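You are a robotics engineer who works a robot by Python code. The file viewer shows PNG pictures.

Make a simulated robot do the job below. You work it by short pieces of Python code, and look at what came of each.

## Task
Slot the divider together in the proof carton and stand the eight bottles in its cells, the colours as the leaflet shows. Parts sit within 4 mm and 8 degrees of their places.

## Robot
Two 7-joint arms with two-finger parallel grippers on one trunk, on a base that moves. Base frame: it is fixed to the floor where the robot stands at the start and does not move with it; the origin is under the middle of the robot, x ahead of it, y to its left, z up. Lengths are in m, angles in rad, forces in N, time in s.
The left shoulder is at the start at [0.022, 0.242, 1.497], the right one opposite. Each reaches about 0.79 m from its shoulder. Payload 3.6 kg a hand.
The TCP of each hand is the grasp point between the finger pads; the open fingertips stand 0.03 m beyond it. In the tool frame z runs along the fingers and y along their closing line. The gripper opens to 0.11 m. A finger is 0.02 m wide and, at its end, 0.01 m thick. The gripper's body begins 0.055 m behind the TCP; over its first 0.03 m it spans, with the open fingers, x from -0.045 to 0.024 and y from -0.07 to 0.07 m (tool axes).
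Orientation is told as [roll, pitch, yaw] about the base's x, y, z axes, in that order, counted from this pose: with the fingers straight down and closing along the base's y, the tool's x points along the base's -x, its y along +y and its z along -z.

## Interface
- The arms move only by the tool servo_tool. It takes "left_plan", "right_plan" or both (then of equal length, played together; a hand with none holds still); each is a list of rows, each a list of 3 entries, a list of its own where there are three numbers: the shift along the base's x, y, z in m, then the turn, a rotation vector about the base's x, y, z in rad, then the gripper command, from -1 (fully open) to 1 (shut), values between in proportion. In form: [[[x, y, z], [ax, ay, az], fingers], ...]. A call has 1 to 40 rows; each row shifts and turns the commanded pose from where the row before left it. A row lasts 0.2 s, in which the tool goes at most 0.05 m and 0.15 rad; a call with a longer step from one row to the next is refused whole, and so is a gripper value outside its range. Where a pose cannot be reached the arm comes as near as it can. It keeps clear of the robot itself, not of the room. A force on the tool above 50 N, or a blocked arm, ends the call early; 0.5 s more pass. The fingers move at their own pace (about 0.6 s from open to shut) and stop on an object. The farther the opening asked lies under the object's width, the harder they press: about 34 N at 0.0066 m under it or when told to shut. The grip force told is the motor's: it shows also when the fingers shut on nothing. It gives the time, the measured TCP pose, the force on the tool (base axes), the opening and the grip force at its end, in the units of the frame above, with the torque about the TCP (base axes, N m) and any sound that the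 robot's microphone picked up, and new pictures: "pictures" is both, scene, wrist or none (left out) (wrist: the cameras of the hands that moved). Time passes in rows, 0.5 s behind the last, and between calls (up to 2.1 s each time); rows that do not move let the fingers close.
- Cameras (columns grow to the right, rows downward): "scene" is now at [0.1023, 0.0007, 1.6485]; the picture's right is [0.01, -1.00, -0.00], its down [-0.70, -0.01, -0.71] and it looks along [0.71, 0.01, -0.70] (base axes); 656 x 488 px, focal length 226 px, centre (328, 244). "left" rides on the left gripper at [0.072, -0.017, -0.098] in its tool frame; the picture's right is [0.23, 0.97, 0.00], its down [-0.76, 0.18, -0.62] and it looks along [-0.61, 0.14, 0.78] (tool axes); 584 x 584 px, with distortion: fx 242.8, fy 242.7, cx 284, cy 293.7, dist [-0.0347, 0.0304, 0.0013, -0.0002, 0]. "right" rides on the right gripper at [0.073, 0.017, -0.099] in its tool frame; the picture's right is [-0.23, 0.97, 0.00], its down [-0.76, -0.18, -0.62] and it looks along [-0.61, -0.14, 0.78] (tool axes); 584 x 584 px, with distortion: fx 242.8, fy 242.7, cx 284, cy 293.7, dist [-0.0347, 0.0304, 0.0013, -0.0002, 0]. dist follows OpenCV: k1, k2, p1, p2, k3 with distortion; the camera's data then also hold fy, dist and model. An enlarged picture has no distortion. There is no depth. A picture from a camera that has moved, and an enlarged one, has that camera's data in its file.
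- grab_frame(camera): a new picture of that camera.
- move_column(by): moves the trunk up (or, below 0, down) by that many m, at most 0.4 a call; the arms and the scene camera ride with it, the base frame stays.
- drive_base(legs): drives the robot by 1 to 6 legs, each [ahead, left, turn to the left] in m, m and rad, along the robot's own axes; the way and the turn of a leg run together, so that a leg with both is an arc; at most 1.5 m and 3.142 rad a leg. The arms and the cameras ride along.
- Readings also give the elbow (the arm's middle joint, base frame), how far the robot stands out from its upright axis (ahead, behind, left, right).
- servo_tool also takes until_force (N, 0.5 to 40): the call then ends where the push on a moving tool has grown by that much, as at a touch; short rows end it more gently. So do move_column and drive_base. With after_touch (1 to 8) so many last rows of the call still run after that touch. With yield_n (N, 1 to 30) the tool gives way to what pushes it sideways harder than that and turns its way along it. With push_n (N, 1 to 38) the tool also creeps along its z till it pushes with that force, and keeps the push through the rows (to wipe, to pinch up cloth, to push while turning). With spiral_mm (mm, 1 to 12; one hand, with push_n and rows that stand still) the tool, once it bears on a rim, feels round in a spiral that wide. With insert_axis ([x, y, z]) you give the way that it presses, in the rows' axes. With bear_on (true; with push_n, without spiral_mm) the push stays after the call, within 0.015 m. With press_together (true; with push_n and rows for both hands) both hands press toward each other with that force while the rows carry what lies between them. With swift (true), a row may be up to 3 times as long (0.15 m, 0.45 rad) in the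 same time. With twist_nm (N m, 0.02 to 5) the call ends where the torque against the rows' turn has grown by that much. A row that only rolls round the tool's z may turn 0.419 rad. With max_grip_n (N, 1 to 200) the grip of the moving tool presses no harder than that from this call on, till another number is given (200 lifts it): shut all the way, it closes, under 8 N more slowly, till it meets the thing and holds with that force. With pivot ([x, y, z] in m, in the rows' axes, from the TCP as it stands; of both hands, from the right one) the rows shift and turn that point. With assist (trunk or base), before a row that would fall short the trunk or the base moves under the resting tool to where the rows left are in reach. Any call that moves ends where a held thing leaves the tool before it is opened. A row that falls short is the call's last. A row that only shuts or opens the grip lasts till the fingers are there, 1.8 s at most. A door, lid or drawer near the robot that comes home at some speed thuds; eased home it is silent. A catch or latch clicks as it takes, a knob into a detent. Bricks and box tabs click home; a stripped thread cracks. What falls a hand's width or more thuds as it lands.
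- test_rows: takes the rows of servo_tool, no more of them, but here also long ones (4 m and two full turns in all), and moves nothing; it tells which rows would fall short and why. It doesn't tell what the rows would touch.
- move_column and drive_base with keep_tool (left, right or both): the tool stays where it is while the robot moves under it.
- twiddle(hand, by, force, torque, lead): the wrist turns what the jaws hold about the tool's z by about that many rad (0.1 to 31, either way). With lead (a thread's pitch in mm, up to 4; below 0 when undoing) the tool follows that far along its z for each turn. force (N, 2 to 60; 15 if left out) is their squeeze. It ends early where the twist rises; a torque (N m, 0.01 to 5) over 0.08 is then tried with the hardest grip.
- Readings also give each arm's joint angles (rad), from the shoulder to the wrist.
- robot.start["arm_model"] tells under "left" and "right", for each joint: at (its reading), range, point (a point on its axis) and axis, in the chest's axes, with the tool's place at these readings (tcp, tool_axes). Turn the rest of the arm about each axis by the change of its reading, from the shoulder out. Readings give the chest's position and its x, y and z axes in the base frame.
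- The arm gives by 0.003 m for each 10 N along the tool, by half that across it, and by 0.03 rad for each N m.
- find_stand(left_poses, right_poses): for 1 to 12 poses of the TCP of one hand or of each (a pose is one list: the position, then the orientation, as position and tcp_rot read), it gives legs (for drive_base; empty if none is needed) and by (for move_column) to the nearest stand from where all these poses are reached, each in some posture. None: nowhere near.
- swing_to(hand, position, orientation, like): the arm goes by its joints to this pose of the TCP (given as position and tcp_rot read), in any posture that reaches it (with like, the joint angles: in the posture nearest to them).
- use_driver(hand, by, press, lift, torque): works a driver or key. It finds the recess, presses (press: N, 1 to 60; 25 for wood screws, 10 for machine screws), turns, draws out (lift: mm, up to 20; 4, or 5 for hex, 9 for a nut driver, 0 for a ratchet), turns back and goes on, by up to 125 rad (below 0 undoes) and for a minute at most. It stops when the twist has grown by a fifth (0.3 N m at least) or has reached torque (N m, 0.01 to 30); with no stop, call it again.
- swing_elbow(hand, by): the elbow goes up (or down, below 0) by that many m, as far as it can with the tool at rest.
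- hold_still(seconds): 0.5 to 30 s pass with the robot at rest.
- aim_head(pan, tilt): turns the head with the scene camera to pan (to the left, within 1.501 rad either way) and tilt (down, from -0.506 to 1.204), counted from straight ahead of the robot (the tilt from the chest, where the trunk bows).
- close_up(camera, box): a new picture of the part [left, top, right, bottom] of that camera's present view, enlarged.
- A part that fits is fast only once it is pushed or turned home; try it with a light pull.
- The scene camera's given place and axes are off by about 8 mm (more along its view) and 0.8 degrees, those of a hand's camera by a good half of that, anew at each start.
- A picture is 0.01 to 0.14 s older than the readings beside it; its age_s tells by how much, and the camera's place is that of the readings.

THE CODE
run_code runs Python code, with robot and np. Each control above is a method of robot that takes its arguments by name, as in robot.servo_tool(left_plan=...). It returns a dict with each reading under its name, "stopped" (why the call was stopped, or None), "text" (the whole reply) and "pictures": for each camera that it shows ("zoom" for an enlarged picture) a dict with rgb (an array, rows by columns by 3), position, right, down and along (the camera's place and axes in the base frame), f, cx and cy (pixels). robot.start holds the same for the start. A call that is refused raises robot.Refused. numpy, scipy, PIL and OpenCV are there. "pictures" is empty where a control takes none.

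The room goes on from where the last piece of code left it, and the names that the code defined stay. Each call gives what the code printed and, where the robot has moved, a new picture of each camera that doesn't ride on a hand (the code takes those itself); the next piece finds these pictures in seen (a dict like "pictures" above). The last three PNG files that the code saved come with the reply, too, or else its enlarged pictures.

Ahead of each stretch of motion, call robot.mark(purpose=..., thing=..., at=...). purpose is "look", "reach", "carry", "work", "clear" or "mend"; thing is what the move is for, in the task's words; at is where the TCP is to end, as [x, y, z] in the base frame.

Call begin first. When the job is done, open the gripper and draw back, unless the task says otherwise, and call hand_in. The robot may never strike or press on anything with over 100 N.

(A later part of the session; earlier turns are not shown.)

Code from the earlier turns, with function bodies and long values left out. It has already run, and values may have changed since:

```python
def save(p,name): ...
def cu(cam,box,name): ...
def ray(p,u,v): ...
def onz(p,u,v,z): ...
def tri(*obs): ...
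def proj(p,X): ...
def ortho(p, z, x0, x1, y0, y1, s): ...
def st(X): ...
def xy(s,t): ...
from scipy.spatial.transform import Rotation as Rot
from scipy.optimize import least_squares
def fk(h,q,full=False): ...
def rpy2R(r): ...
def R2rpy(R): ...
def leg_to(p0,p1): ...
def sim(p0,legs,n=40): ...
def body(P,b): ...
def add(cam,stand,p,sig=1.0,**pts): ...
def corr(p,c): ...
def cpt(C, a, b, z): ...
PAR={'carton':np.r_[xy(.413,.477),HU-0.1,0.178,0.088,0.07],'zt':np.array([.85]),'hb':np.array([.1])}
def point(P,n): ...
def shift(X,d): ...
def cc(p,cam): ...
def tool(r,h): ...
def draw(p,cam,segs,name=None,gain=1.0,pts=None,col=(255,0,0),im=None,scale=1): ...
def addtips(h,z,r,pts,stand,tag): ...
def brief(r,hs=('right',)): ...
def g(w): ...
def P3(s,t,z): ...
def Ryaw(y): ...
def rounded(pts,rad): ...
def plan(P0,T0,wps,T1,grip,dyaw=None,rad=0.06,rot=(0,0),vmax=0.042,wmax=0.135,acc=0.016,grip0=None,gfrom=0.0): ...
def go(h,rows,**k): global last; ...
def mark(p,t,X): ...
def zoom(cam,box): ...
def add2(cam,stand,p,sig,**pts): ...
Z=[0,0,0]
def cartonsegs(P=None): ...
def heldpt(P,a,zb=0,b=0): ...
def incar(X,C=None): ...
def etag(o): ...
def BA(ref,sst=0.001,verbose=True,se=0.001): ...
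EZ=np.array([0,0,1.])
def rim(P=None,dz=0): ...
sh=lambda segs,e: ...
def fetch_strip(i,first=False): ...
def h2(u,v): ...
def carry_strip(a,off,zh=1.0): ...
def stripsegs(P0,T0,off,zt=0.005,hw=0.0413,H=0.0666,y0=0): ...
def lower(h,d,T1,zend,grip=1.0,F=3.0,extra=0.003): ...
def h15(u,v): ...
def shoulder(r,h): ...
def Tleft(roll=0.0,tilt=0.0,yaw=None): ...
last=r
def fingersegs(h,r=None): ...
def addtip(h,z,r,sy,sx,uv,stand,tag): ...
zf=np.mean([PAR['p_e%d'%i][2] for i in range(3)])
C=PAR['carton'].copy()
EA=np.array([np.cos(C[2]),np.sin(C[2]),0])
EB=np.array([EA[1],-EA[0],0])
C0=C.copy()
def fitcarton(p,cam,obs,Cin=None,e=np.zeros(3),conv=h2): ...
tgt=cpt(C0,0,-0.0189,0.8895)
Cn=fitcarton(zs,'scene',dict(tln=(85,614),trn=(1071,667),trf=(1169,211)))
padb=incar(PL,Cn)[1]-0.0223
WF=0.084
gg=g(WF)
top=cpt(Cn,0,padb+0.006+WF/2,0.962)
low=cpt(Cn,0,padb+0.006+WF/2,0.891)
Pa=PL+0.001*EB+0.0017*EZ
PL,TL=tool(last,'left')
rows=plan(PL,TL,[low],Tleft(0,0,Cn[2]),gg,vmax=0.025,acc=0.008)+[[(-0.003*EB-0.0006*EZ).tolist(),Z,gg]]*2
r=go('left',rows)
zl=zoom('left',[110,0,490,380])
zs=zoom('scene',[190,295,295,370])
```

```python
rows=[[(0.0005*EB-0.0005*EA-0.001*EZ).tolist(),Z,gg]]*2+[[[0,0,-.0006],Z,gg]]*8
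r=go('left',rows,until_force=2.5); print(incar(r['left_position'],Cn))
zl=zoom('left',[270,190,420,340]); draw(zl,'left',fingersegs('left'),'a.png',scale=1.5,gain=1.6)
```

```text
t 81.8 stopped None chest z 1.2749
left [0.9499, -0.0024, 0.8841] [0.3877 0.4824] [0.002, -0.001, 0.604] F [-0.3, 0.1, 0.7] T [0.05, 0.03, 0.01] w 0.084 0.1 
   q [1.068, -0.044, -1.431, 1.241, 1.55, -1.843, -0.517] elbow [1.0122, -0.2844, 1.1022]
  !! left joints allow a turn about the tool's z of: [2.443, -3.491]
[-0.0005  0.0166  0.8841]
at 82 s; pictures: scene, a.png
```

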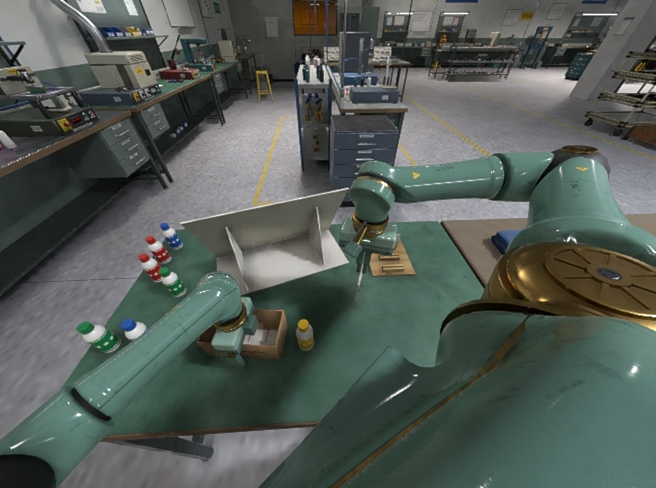

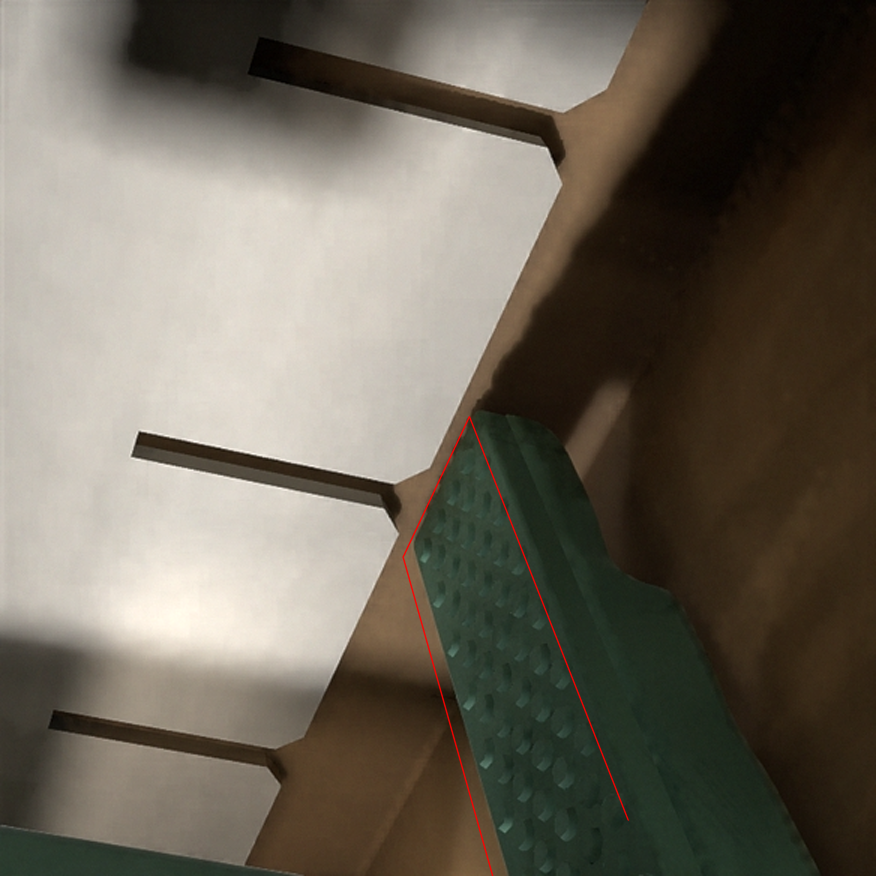

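```python
rows=[[(0.001*EB+0.0005*EZ).tolist(),Z,gg]]+[[(0.0017*EB).tolist(),Z,gg]]*2
r=go('left',rows); print(incar(r['left_position'],Cn))
zl=zoom('left',[270,190,420,340]); draw(zl,'left',fingersegs('left'),'a.png',scale=1.5,gain=1.6)
def rimC(Cx): P=dict(PAR); P['carton']=Cx; return rim(P)
zs=zoom('scene',[190,295,295,370]); draw(zs,'scene',rimC(Cn),'b.png',scale=1.5,gain=1.4)
```

```text
t 82.9 stopped None chest z 1.2749
left [0.9506, -0.0057, 0.884] [0.3861 0.4854] [0.002, -0.001, 0.604] F [-0.1, 0.9, 0.8] T [0.07, 0.04, -0.02] w 0.0841 0.1 
   q [1.065, -0.031, -1.435, 1.265, 1.55, -1.848, -0.504] elbow [1.0115, -0.2881, 1.1022]
  !! left joints allow a turn about the tool's z of: [2.443, -3.491]
[-0.0018  0.0197  0.884 ]
at 83 s; pictures: scene, a.png, b.png
```

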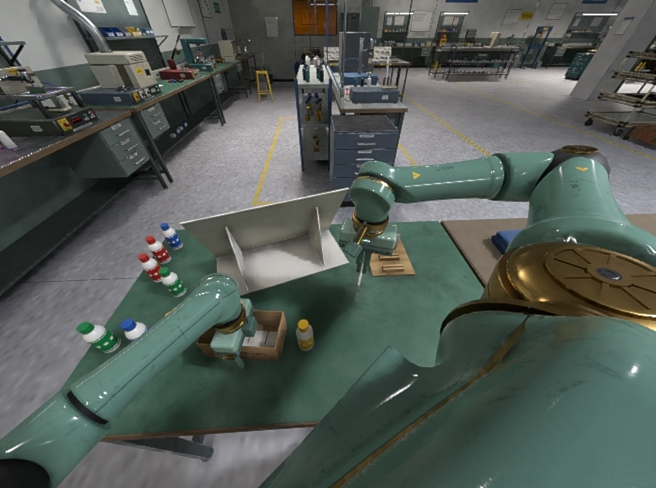

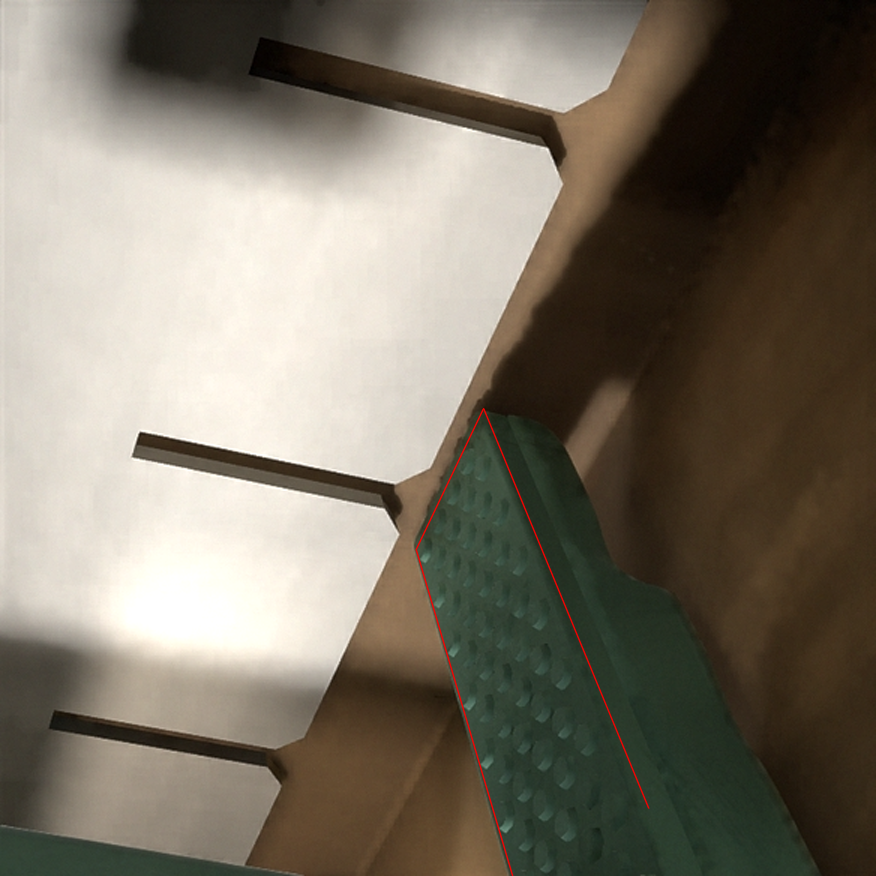

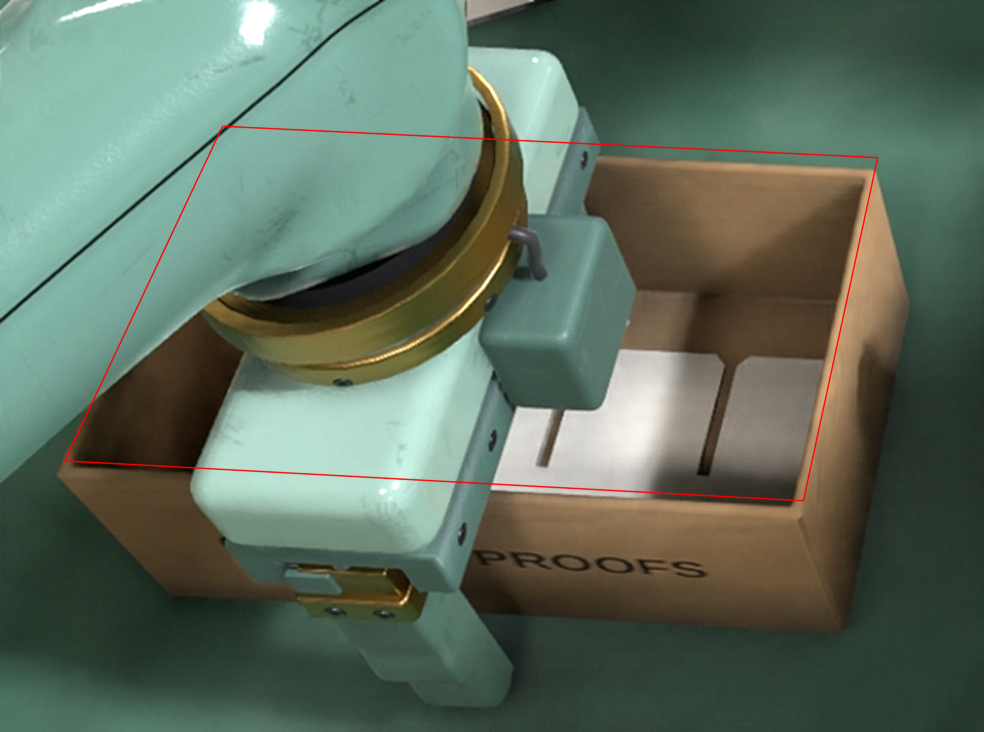

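```python
rows=[[(0.0003*EB+0.0012*EZ).tolist(),Z,gg]]+[[(0.0018*EB).tolist(),Z,gg]]*2
r=go('left',rows); print(incar(r['left_position'],Cn))
zl=zoom('left',[270,190,420,340]); draw(zl,'left',[],'a.png',scale=1.5,gain=1.6)
zs=zoom('scene',[190,295,295,370]); draw(zs,'scene',rimC(Cn),'b.png',scale=1.5,gain=1.4)
```

```text
t 83.8 stopped None chest z 1.2749
left [0.9545, -0.0099, 0.8846] [0.3862 0.4911] [0.0, -0.001, 0.604] F [-0.3, -0.3, 0.8] T [-0.02, -0.02, -0.02] w 0.084 0.5 
   q [1.065, -0.017, -1.438, 1.293, 1.56, -1.859, -0.485] elbow [1.0086, -0.2938, 1.1012]
  !! left joints allow a turn about the tool's z of: [2.443, -3.491]
[-0.001   0.0254  0.8846]
at 84 s; pictures: scene, a.png, b.png
```

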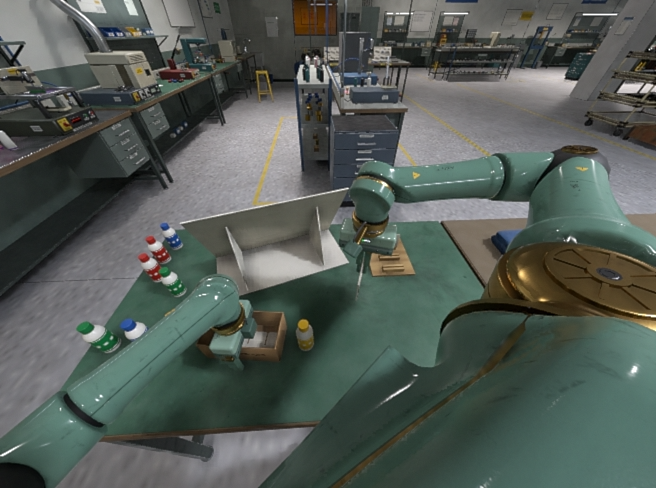

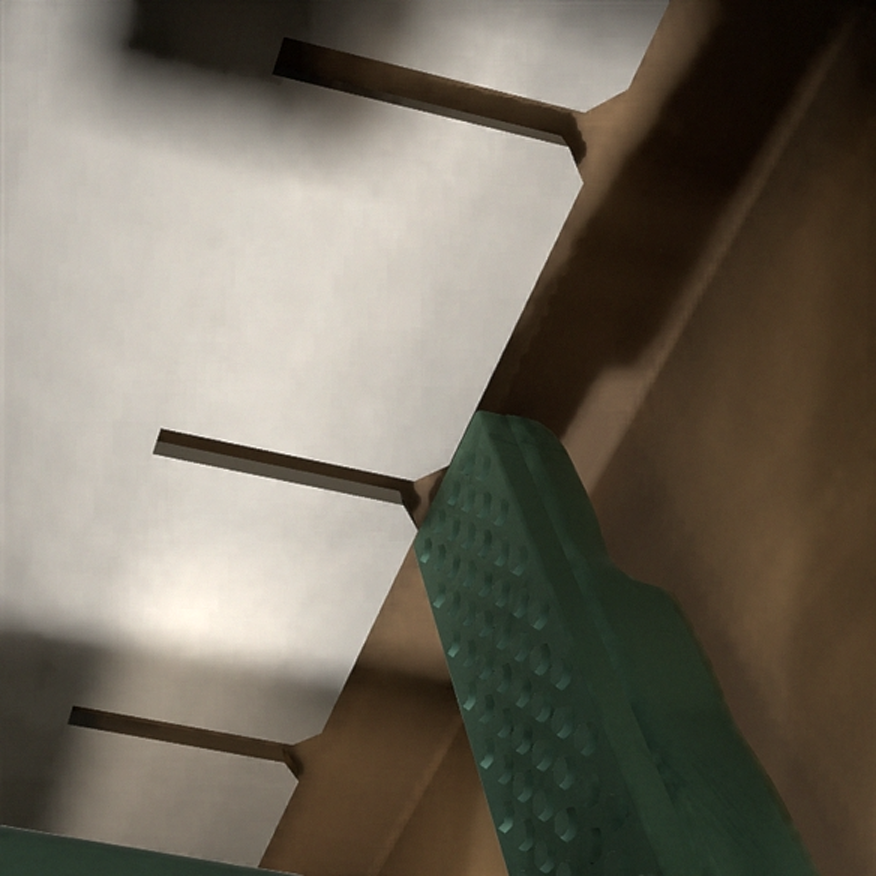

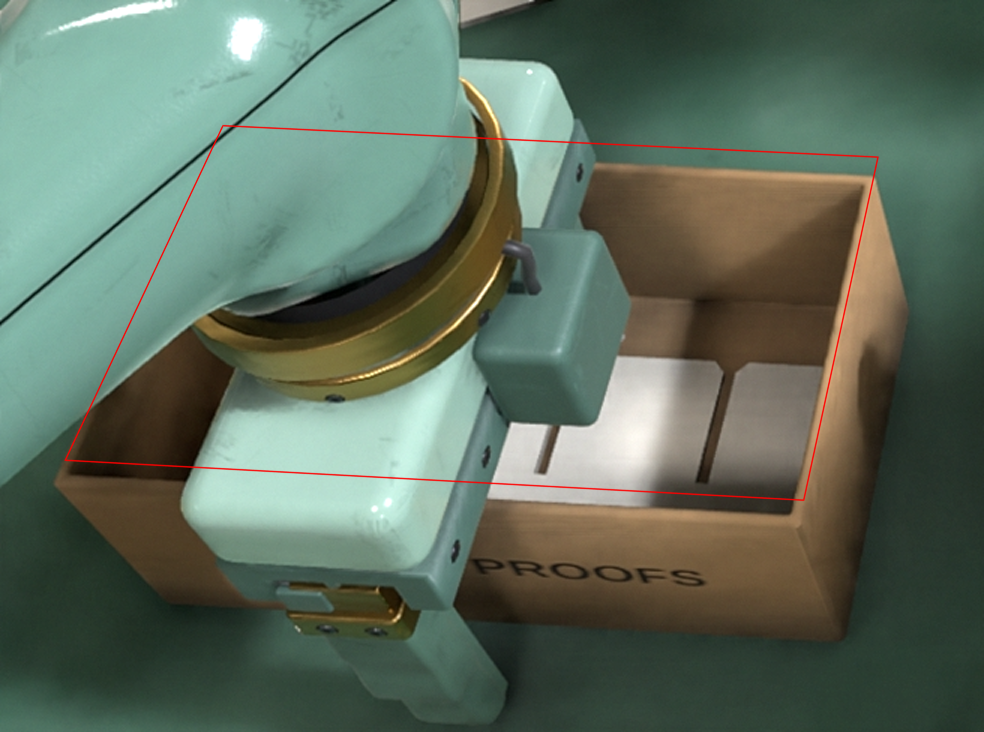

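```python
H=0.065
th=np.radians(np.linspace(0,76,761)); dth=th[1]
kap=np.where(th<np.radians(20),0.26,0.19)
c_=np.cumsum(np.where(th<np.radians(62),kap*H*dth/np.cos(th),0)); comp=np.cumsum(np.where(th>=np.radians(62),0.17*H*dth,0))
bb=c_-(H-comp)*np.cos(th); hh=(H-comp)*np.sin(th)+0.0006*(np.cos(th)-1)
ks=[0,25,75,150,240,330,420,510,590,660,715,745,760]
rows=[[(0.0012*EB).tolist(),Z,gg],[(0.0015*EB).tolist(),Z,gg]]+[[((bb[j]-bb[i])*EB+(hh[j]-hh[i])*EZ).tolist(),Z,gg] for i,j in zip(ks,ks[1:])]
print(c_[-1],comp[-1],bb[-1]-bb[0],hh[-1])
r=go('left',rows); print(incar(r['left_position'],Cn))
zl=zoom('left',[130,20,510,400]); draw(zl,'left',[],'a.png',scale=2,gain=1.6)
zs=zoom('scene',[180,295,300,385]); draw(zs,'scene',rimC(C0),'b.png',scale=2,gain=1.4)
```

```text
0.018763078034489178 0.0027193102410697704 0.06866651944439527 0.059975840239971025
t 86.8 stopped None chest z 1.2749
left [0.9953, -0.0686, 0.9452] [0.378  0.5621] [0.002, 0.001, 0.597] F [0.4, 0.6, -0.9] T [0.05, 0.04, 0.0] w 0.084 0.1 
   q [1.161, 0.201, -1.484, 1.761, 1.761, -2.014, -0.175] elbow [0.9842, -0.3573, 1.1291]
  !! left joints allow a turn about the tool's z of: [2.967, -3.142]
[-0.0008  0.0969  0.9452]
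at 87 s; pictures: scene, a.png, b.png
```

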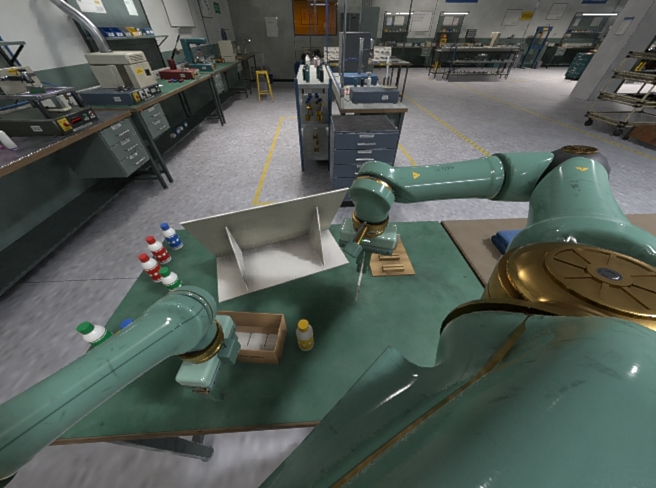

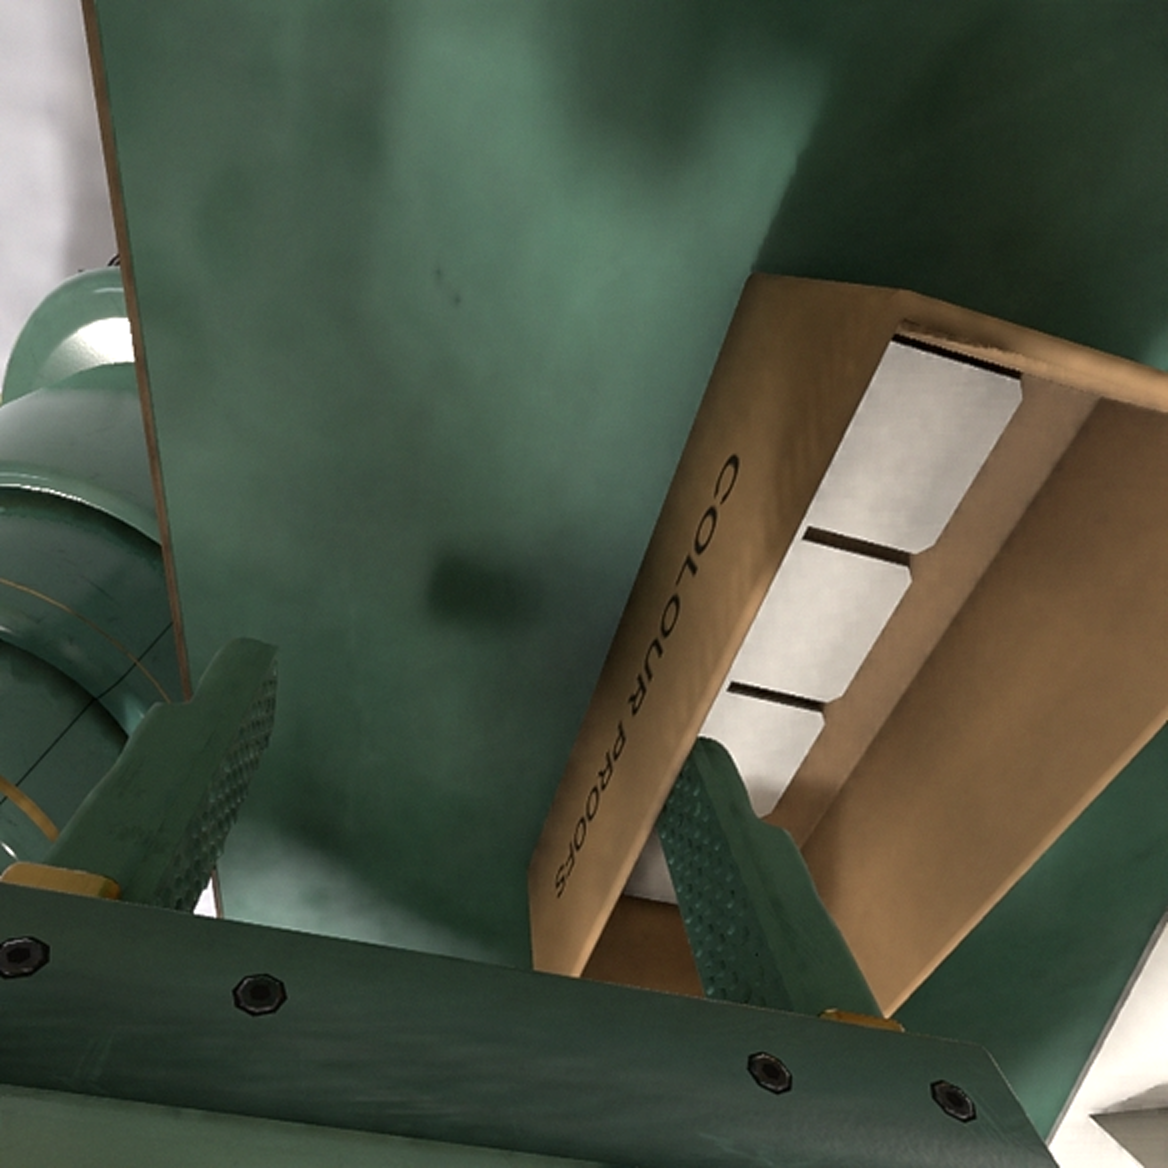

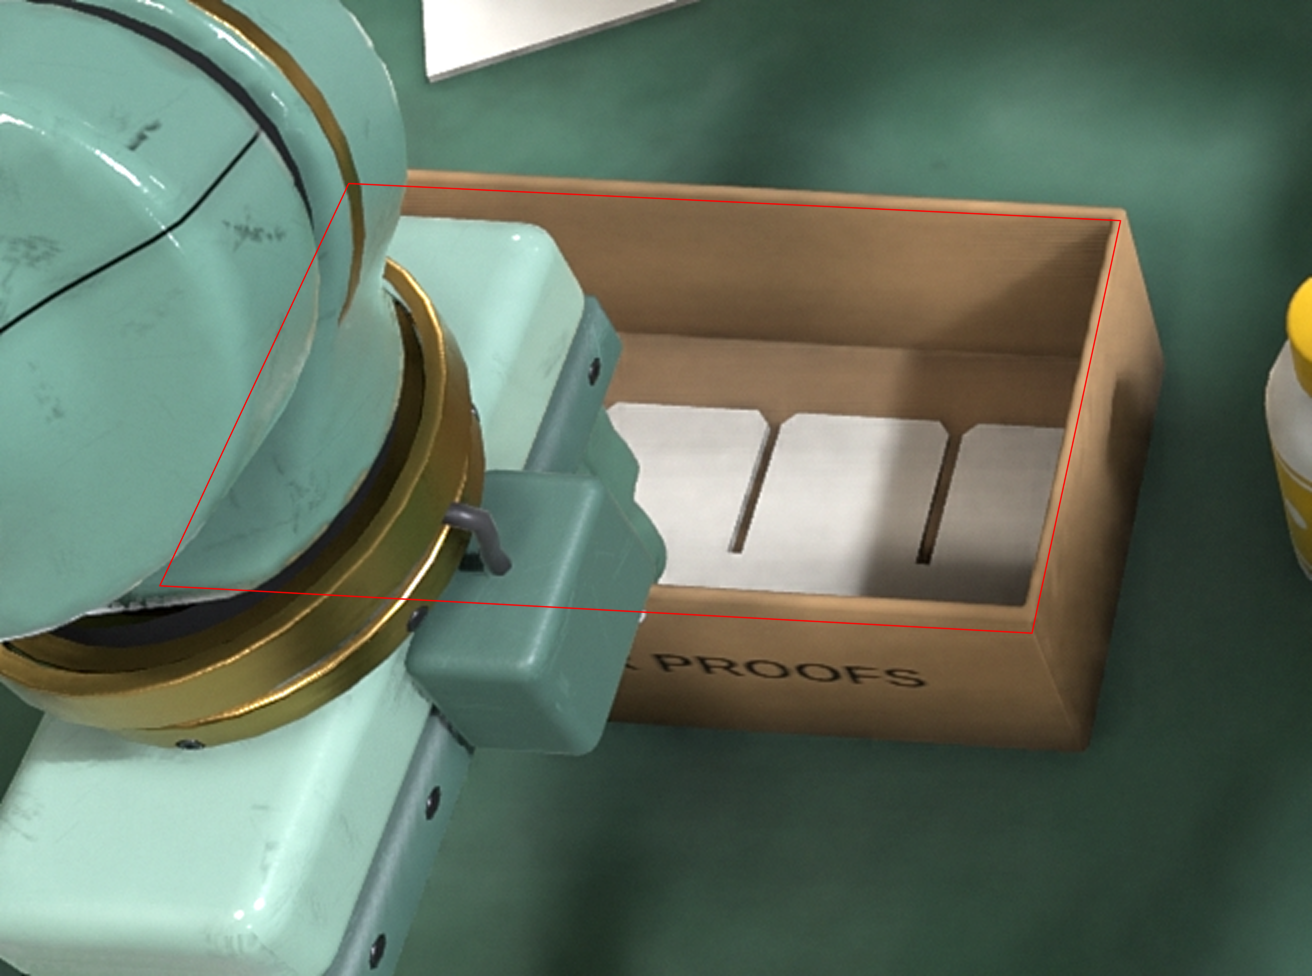

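```python
def fitcarton(p,cam,obs,lines=(),Cin=None,e=np.zeros(3),conv=h2):
    q=cc(p,cam); Cin=(C if Cin is None else Cin).copy()
    def res(x):
        P=dict(PAR); P['carton']=np.r_[x,Cin[3:]]
        r=[proj(q,point(P,n)-e)[0]-conv(*uv) for n,uv in obs.items()]
        for n1,n2,uv in lines:
            a_,b_=proj(q,point(P,n1)-e)[0],proj(q,point(P,n2)-e)[0]; d=(b_-a_)/np.linalg.norm(b_-a_); w=np.array(conv(*uv))-a_; r.append([d[0]*w[1]-d[1]*w[0]])
        return np.concatenate(r)
    s=least_squares(res,Cin[:3],x_scale=.01); print('carton',incar(np.r_[s.x[:2],0],C0)[:2],'dyaw',round(s.x[2]-C0[2],4),'res',np.abs(s.fun).max().round(2)); return np.r_[s.x,Cin[3:]]
Cn=fitcarton(zs,'scene',dict(trf=(1124,209),trn=(1035,617)),[('trf','tlf',(410,169))])
PL,TL=tool(last,'left'); WF=0.076; gg=g(WF)
bt=-0.0256+WF/2
rows=plan(PL,TL,[cpt(Cn,-.044,bt+0.007,0.925),cpt(Cn,-.044,bt+0.003,0.897),cpt(Cn,-.044,bt,0.8895)],Tleft(0,0,Cn[2]),gg,vmax=0.025,acc=0.008,rad=[0.02,0.005])
mark('mend','long divider strip',cpt(Cn,-.044,bt,0.8846))
t_=robot.test_rows(left_plan=rows)['text']; print(len(rows),t_); assert t_.startswith('every')
r=go('left',rows); print(incar(r['left_position'],Cn),bt)
zl=zoom('left',[130,60,470,400]); draw(zl,'left',[],'a.png',scale=2,gain=1.6)
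zs=zoom('scene',[160,285,300,385]); draw(zs,'scene',rimC(Cn),'b.png',scale=1.5,gain=1.4)
```

```text
carton [ 0.0002 -0.0036] dyaw -0.0068 res 0.42
8 every row is in reach
t 88.7 stopped None chest z 1.2751
left [0.9172, -0.0311, 0.8882] [0.3442 0.4823] [0.0, -0.001, 0.597] F [-0.4, -0.5, -0.3] T [0.02, 0.01, -0.02] w 0.0759 0.1 
   q [1.079, 0.028, -1.386, 1.244, 1.566, -1.854, -0.604] elbow [1.003, -0.3055, 1.1082]
  !! left joints allow a turn about the tool's z of: [2.269, -3.491]
[-0.0446  0.0115  0.8882] 0.012399999999999998
at 89 s; pictures: scene, a.png, b.png
```

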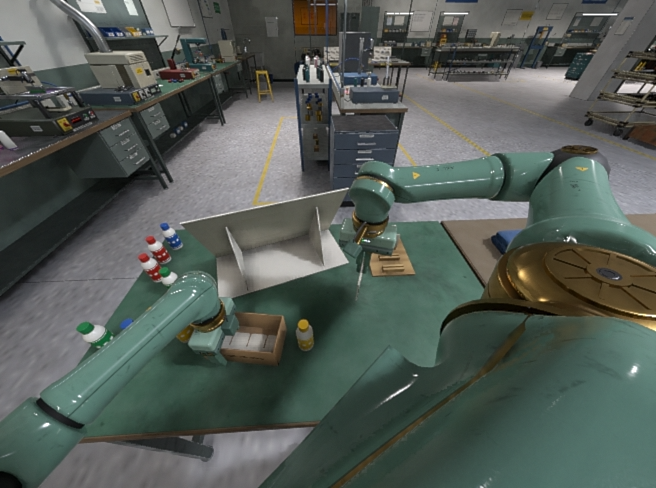

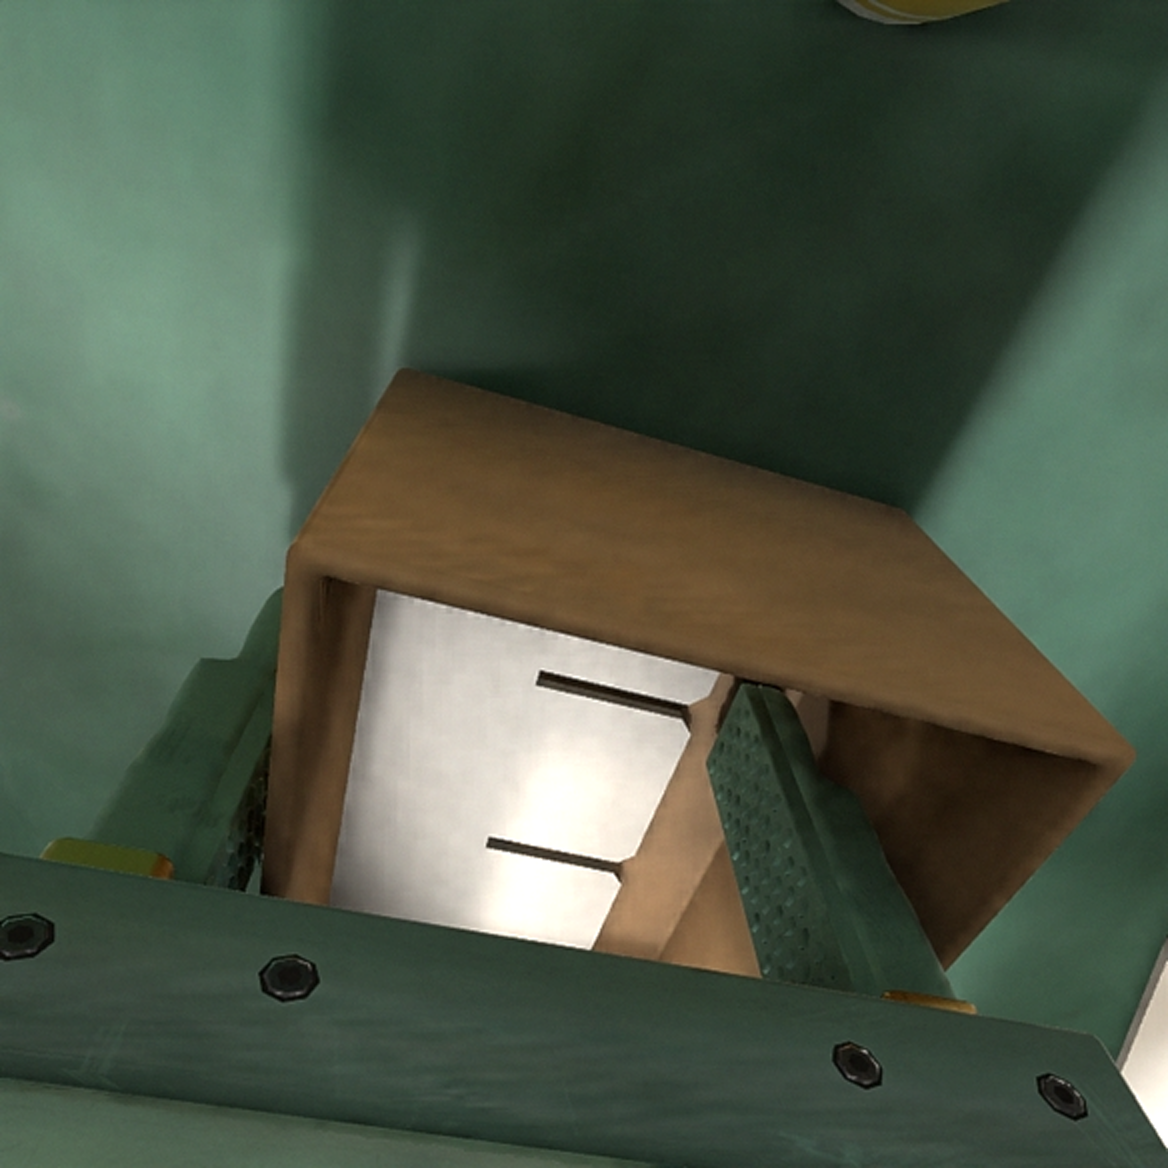

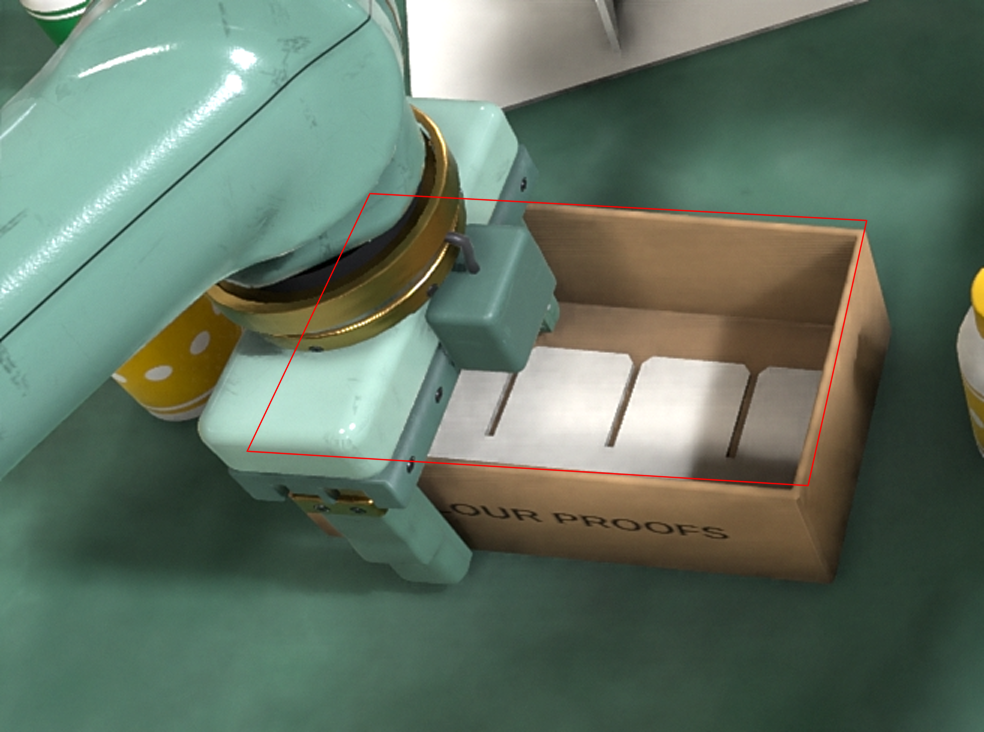

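```python
r=go('left',[[[0,0,-.0019],Z,gg]]*2+[[Z,Z,gg]]); print(incar(r['left_position'],Cn))
dz=0.8844-r['left_position'][2]
rows=([[[0,0,dz],Z,gg]] if abs(dz)>0.0004 else [])+[[Z,Z,g(0.072)],[Z,Z,g(0.069)],[Z,Z,1.0]]
r=go('left',rows,max_grip_n=5); print(incar(r['left_position'],Cn))
zl=zoom('left',[130,160,470,400]); draw(zl,'left',[],'a.png',scale=2,gain=1.6)
zs=zoom('scene',[160,285,300,385]); draw(zs,'scene',rimC(Cn),'b.png',scale=1.5,gain=1.4)
```

```text
t 89.5 stopped None chest z 1.2751
left [0.917, -0.0303, 0.8849] [0.3446 0.4816] [0.0, -0.001, 0.599] F [-0.5, 0.3, 1.1] T [0.01, 0.02, 0.0] w 0.0759 0.0 
   q [1.073, 0.024, -1.388, 1.234, 1.555, -1.843, -0.613] elbow [1.0058, -0.3055, 1.1053]
  !! left joints allow a turn about the tool's z of: [2.269, -3.665]
[-0.0443  0.0108  0.8849]
t 95.2 stopped None chest z 1.2751
left [0.917, -0.0303, 0.8845] [0.3446 0.4816] [-0.002, -0.001, 0.603] F [-0.4, 0.1, 0.8] T [0.03, 0.05, -0.04] w 0.0694 4.6 
   q [1.073, 0.023, -1.386, 1.23, 1.557, -1.843, -0.611] elbow [1.0058, -0.3055, 1.1053]
  !! left_mean force: [0.25, 0.12, 0.83]
  !! right_mean force: [-0.01, -0.04, -0.08]
  !! left joints allow a turn about the tool's z of: [2.269, -3.665]
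[-0.0443  0.0108  0.8845]
at 96 s; pictures: scene, a.png, b.png
```

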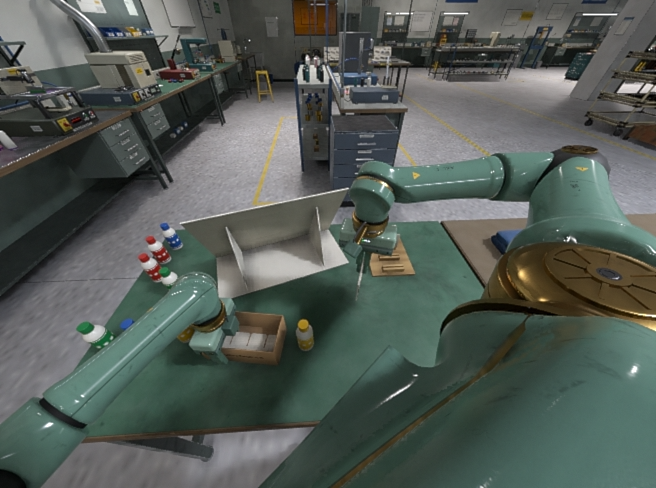

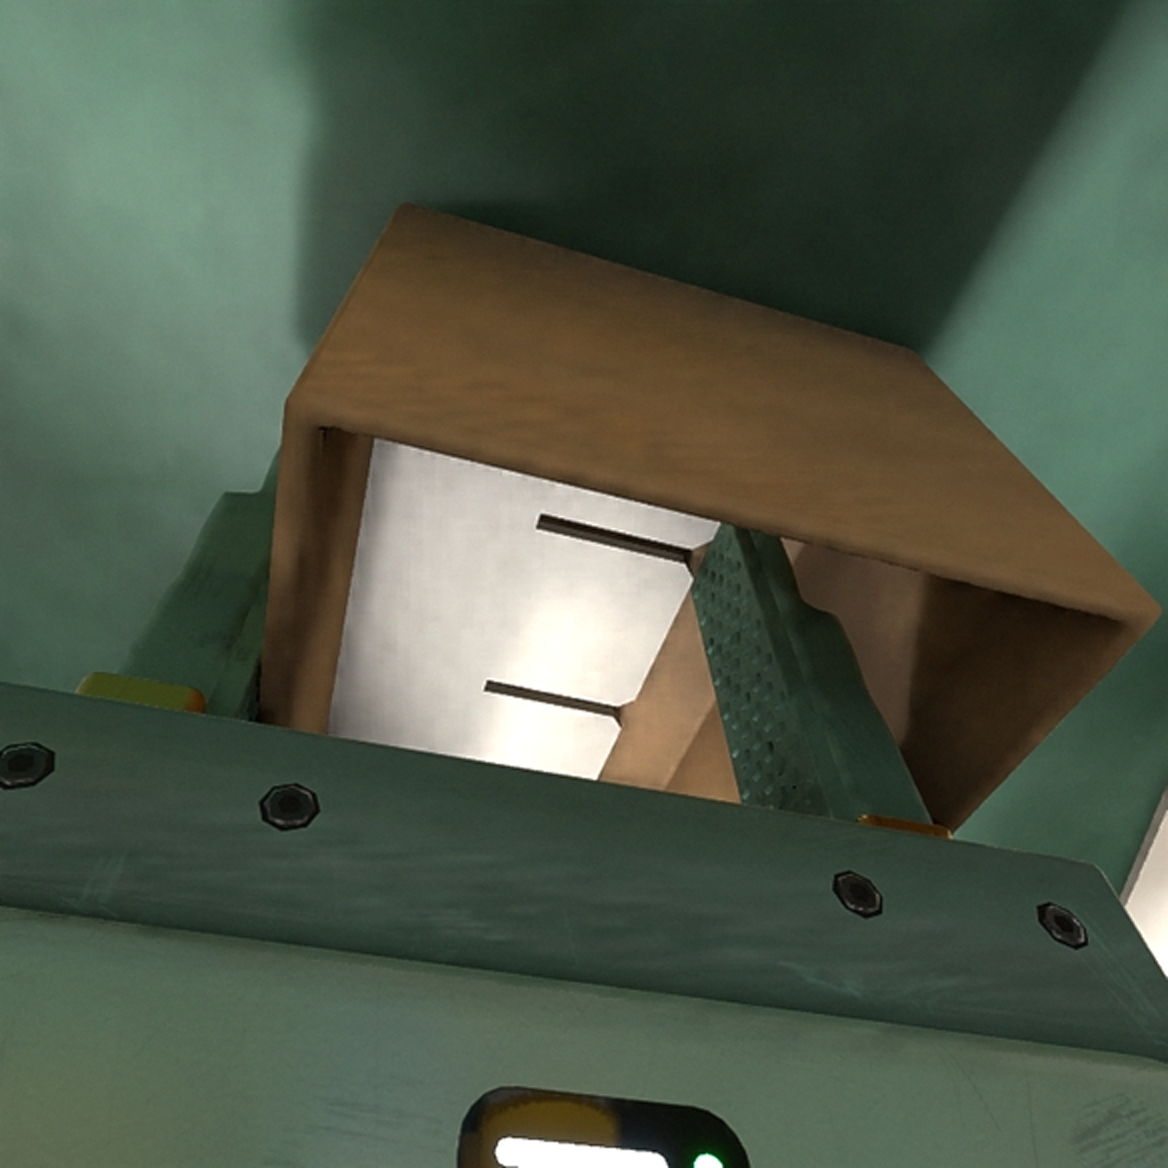

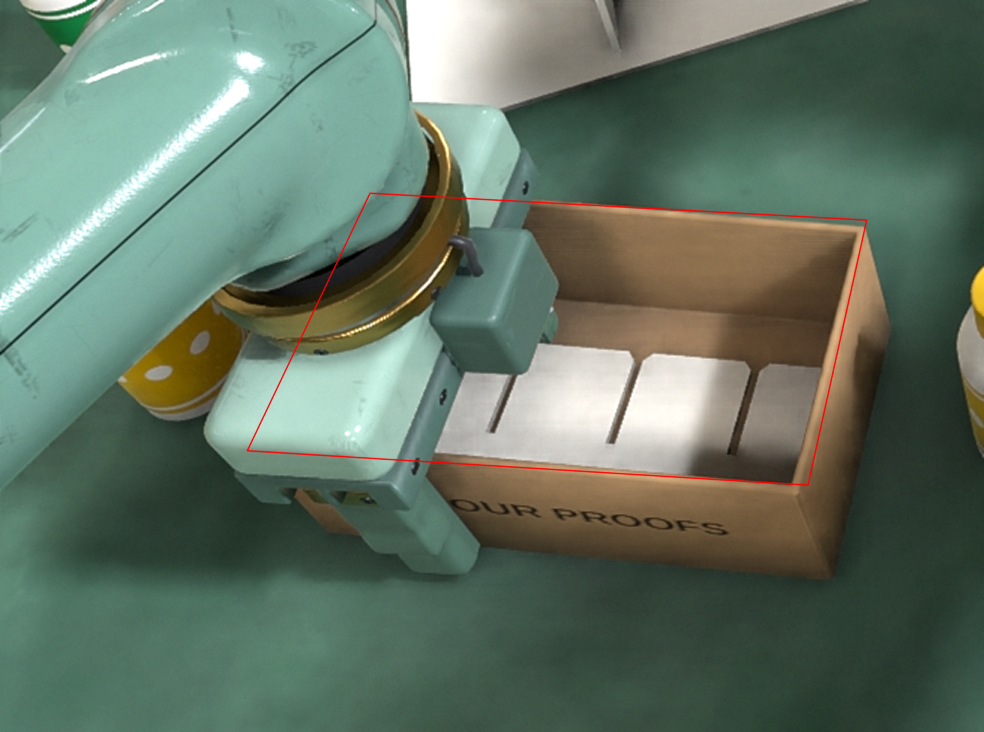

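```python
PL,TL=tool(last,'left'); wv=last['left_width']; piv=PL+TL@np.array([0,-wv/2,0.03]); AX=-TL[:,0]; PLs,TLs=PL.copy(),TL.copy()
def rollpose(rho):
    Rr=Rot.from_rotvec(AX*np.radians(rho)).as_matrix()
    return piv+Rr@(PLs-piv)+EZ*np.interp(rho,[0,15,45],[0,0.0003,0.0035]),Rr@TLs
def poserows(poses,grip):
    gs=grip if np.ndim(grip) else [grip]*(len(poses)-1)
    return [[(b[0]-a[0]).tolist(),Rot.from_matrix(b[1]@a[1].T).as_rotvec().tolist(),float(k)] for a,b,k in zip(poses,poses[1:],gs)]
print('tool z at 45:',rollpose(45)[1][:,2]@EB)
lrows=poserows([rollpose(x) for x in (0,2,5,9,13,15,18,23,28,33,38,42,45)],1.0)
PR,TR=tool(last,'right'); cat=cpt(Cn,0.054,-0.011,0.948)
rrows=plan(PR,TR,[cat+[0,0,0.09],cat],Ryaw(Cn[2]),1.0,dyaw=Cn[2]-R2rpy(TR)[2],rot=(0,0.1),rad=0.03)
print(robot.test_rows(left_plan=lrows+[[Z,Z,1.0]]*len(rrows),right_plan=[[Z,Z,1.0]]*len(lrows)+rrows)['text'])
r=go('left',lrows[:5])
zl=zoom('left',[130,100,530,400]); draw(zl,'left',[],'a.png',scale=1.5,gain=1.6)
zs=zoom('scene',[160,285,300,385]); draw(zs,'scene',rimC(Cn),'b.png',scale=1.5,gain=1.4)
```

```text
tool z at 45: -0.7056865107842971
every row is in reach
t 99.8 stopped None chest z 1.2751
left [0.9229, -0.0384, 0.8921] [0.3437 0.4916] [0.265, 0.003, 0.605] F [0.9, -0.3, 0.8] T [0.01, -0.01, -0.01] w 0.0695 5.0 
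   q [0.993, 0.204, -1.367, 1.555, 1.288, -1.635, -0.583] elbow [1.0121, -0.365, 1.0845]
  !! left joints allow a turn about the tool's z of: [2.443, -3.84]
at 101 s; pictures: scene, a.png, b.png
```

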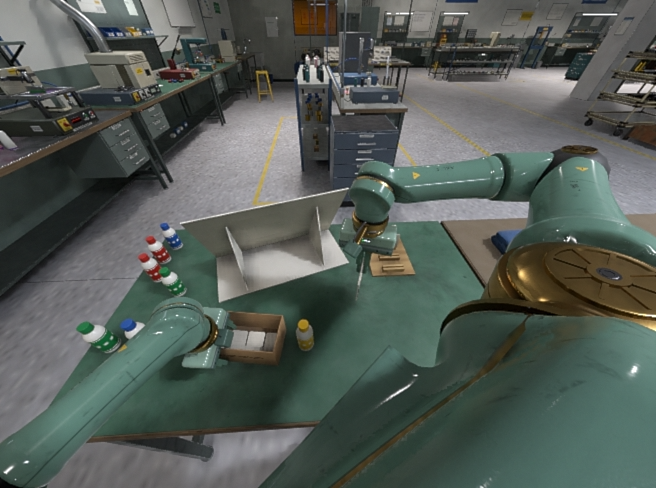

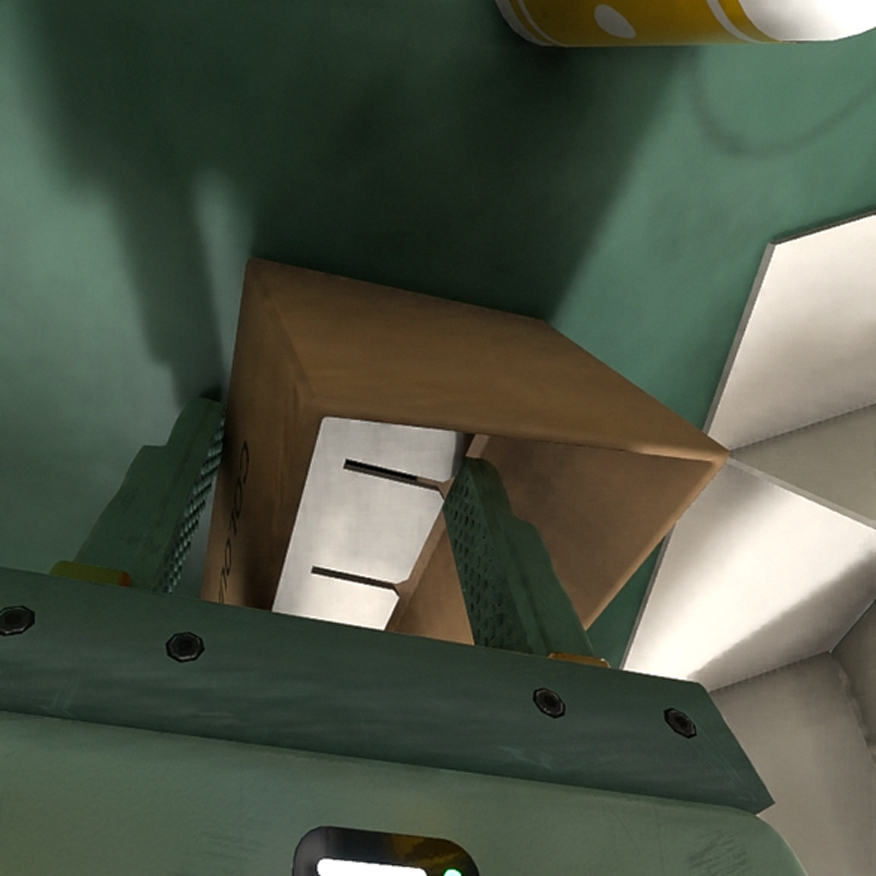

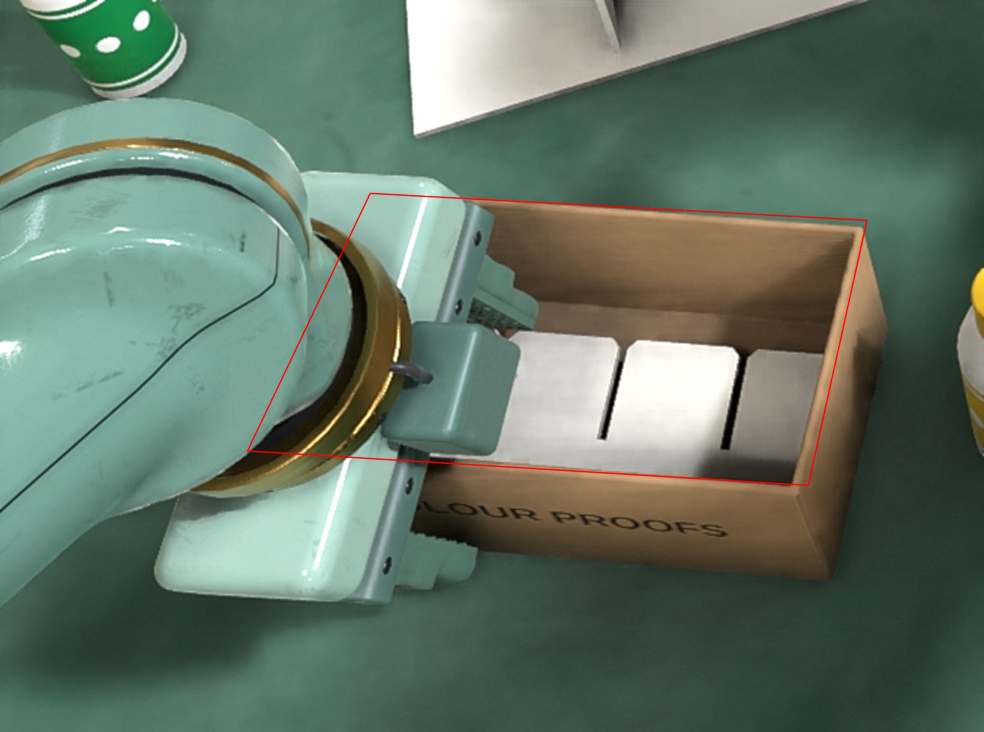

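```python
Cn=fitcarton(zs,'scene',dict(trf=(865,226),trn=(806,491)),[('trf','tlf',(520,201))],conv=h15)
lr=lrows[5:-1]
cat=cpt(Cn,0.054,-0.020,0.944)
rrows=plan(PR,TR,[np.r_[cat[:2],1.04],cat],Ryaw(Cn[2]),1.0,dyaw=Cn[2]-R2rpy(TR)[2],rot=(0,0.1),rad=0.025,acc=0.012)
n=len(rrows); print(n)
lr=[[Z,Z,1.0]]*3+lr+[[Z,Z,1.0]]*(n-len(lr)-3)
t_=robot.test_rows(left_plan=lr,right_plan=rrows)['text']; print(t_); assert t_.startswith('every')
mark('mend','long divider strip',cat)
r=robot.servo_tool(left_plan=lr,right_plan=rrows); last=r; brief(r,('left','right')); print(incar(r['right_position'],Cn))
zl=zoom('left',[130,100,530,400]); draw(zl,'left',[],'a.png',scale=1.5,gain=1.6)
zr=zoom('right',[60,20,440,400]); draw(zr,'right',rimC(Cn),'c.png',scale=2,gain=1.6)
zs=zoom('scene',[160,285,300,385]); draw(zs,'scene',rimC(Cn),'b.png',scale=1.5,gain=1.4)
```

```text
carton [ 0.0001 -0.0027] dyaw -0.0182 res 1.1
16
every row is in reach
t 106.3 stopped None chest z 1.2751
left [0.9354, -0.0548, 0.9043] [0.3422 0.5121] [0.731, 0.003, 0.604] F [-0.6, 0.6, 0.6] T [-0.04, -0.04, 0.02] w 0.0391 0.4 
   q [0.782, 0.443, -1.328, 1.876, 0.698, -1.175, -0.618] elbow [1.0501, -0.4444, 1.0531]
right [0.9803, 0.0492, 0.9447] [0.4446 0.4638] [0.006, 0.004, 0.587] F [0.1, -0.1, -0.8] T [-0.03, 0.02, 0.0] w 0.0023 34.1 
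   q [1.203, 0.599, -1.48, 1.915, -2.574, 1.868, -0.054] elbow [1.1305, 0.295, 1.1572]
  !! left joints allow a turn about the tool's z of: [3.84, -2.618]
  !! right joints allow a turn about the tool's z of: [3.316, -3.316]
[ 0.0526 -0.0207  0.9447]
at 106 s; pictures: scene, a.png, c.png, b.png
```

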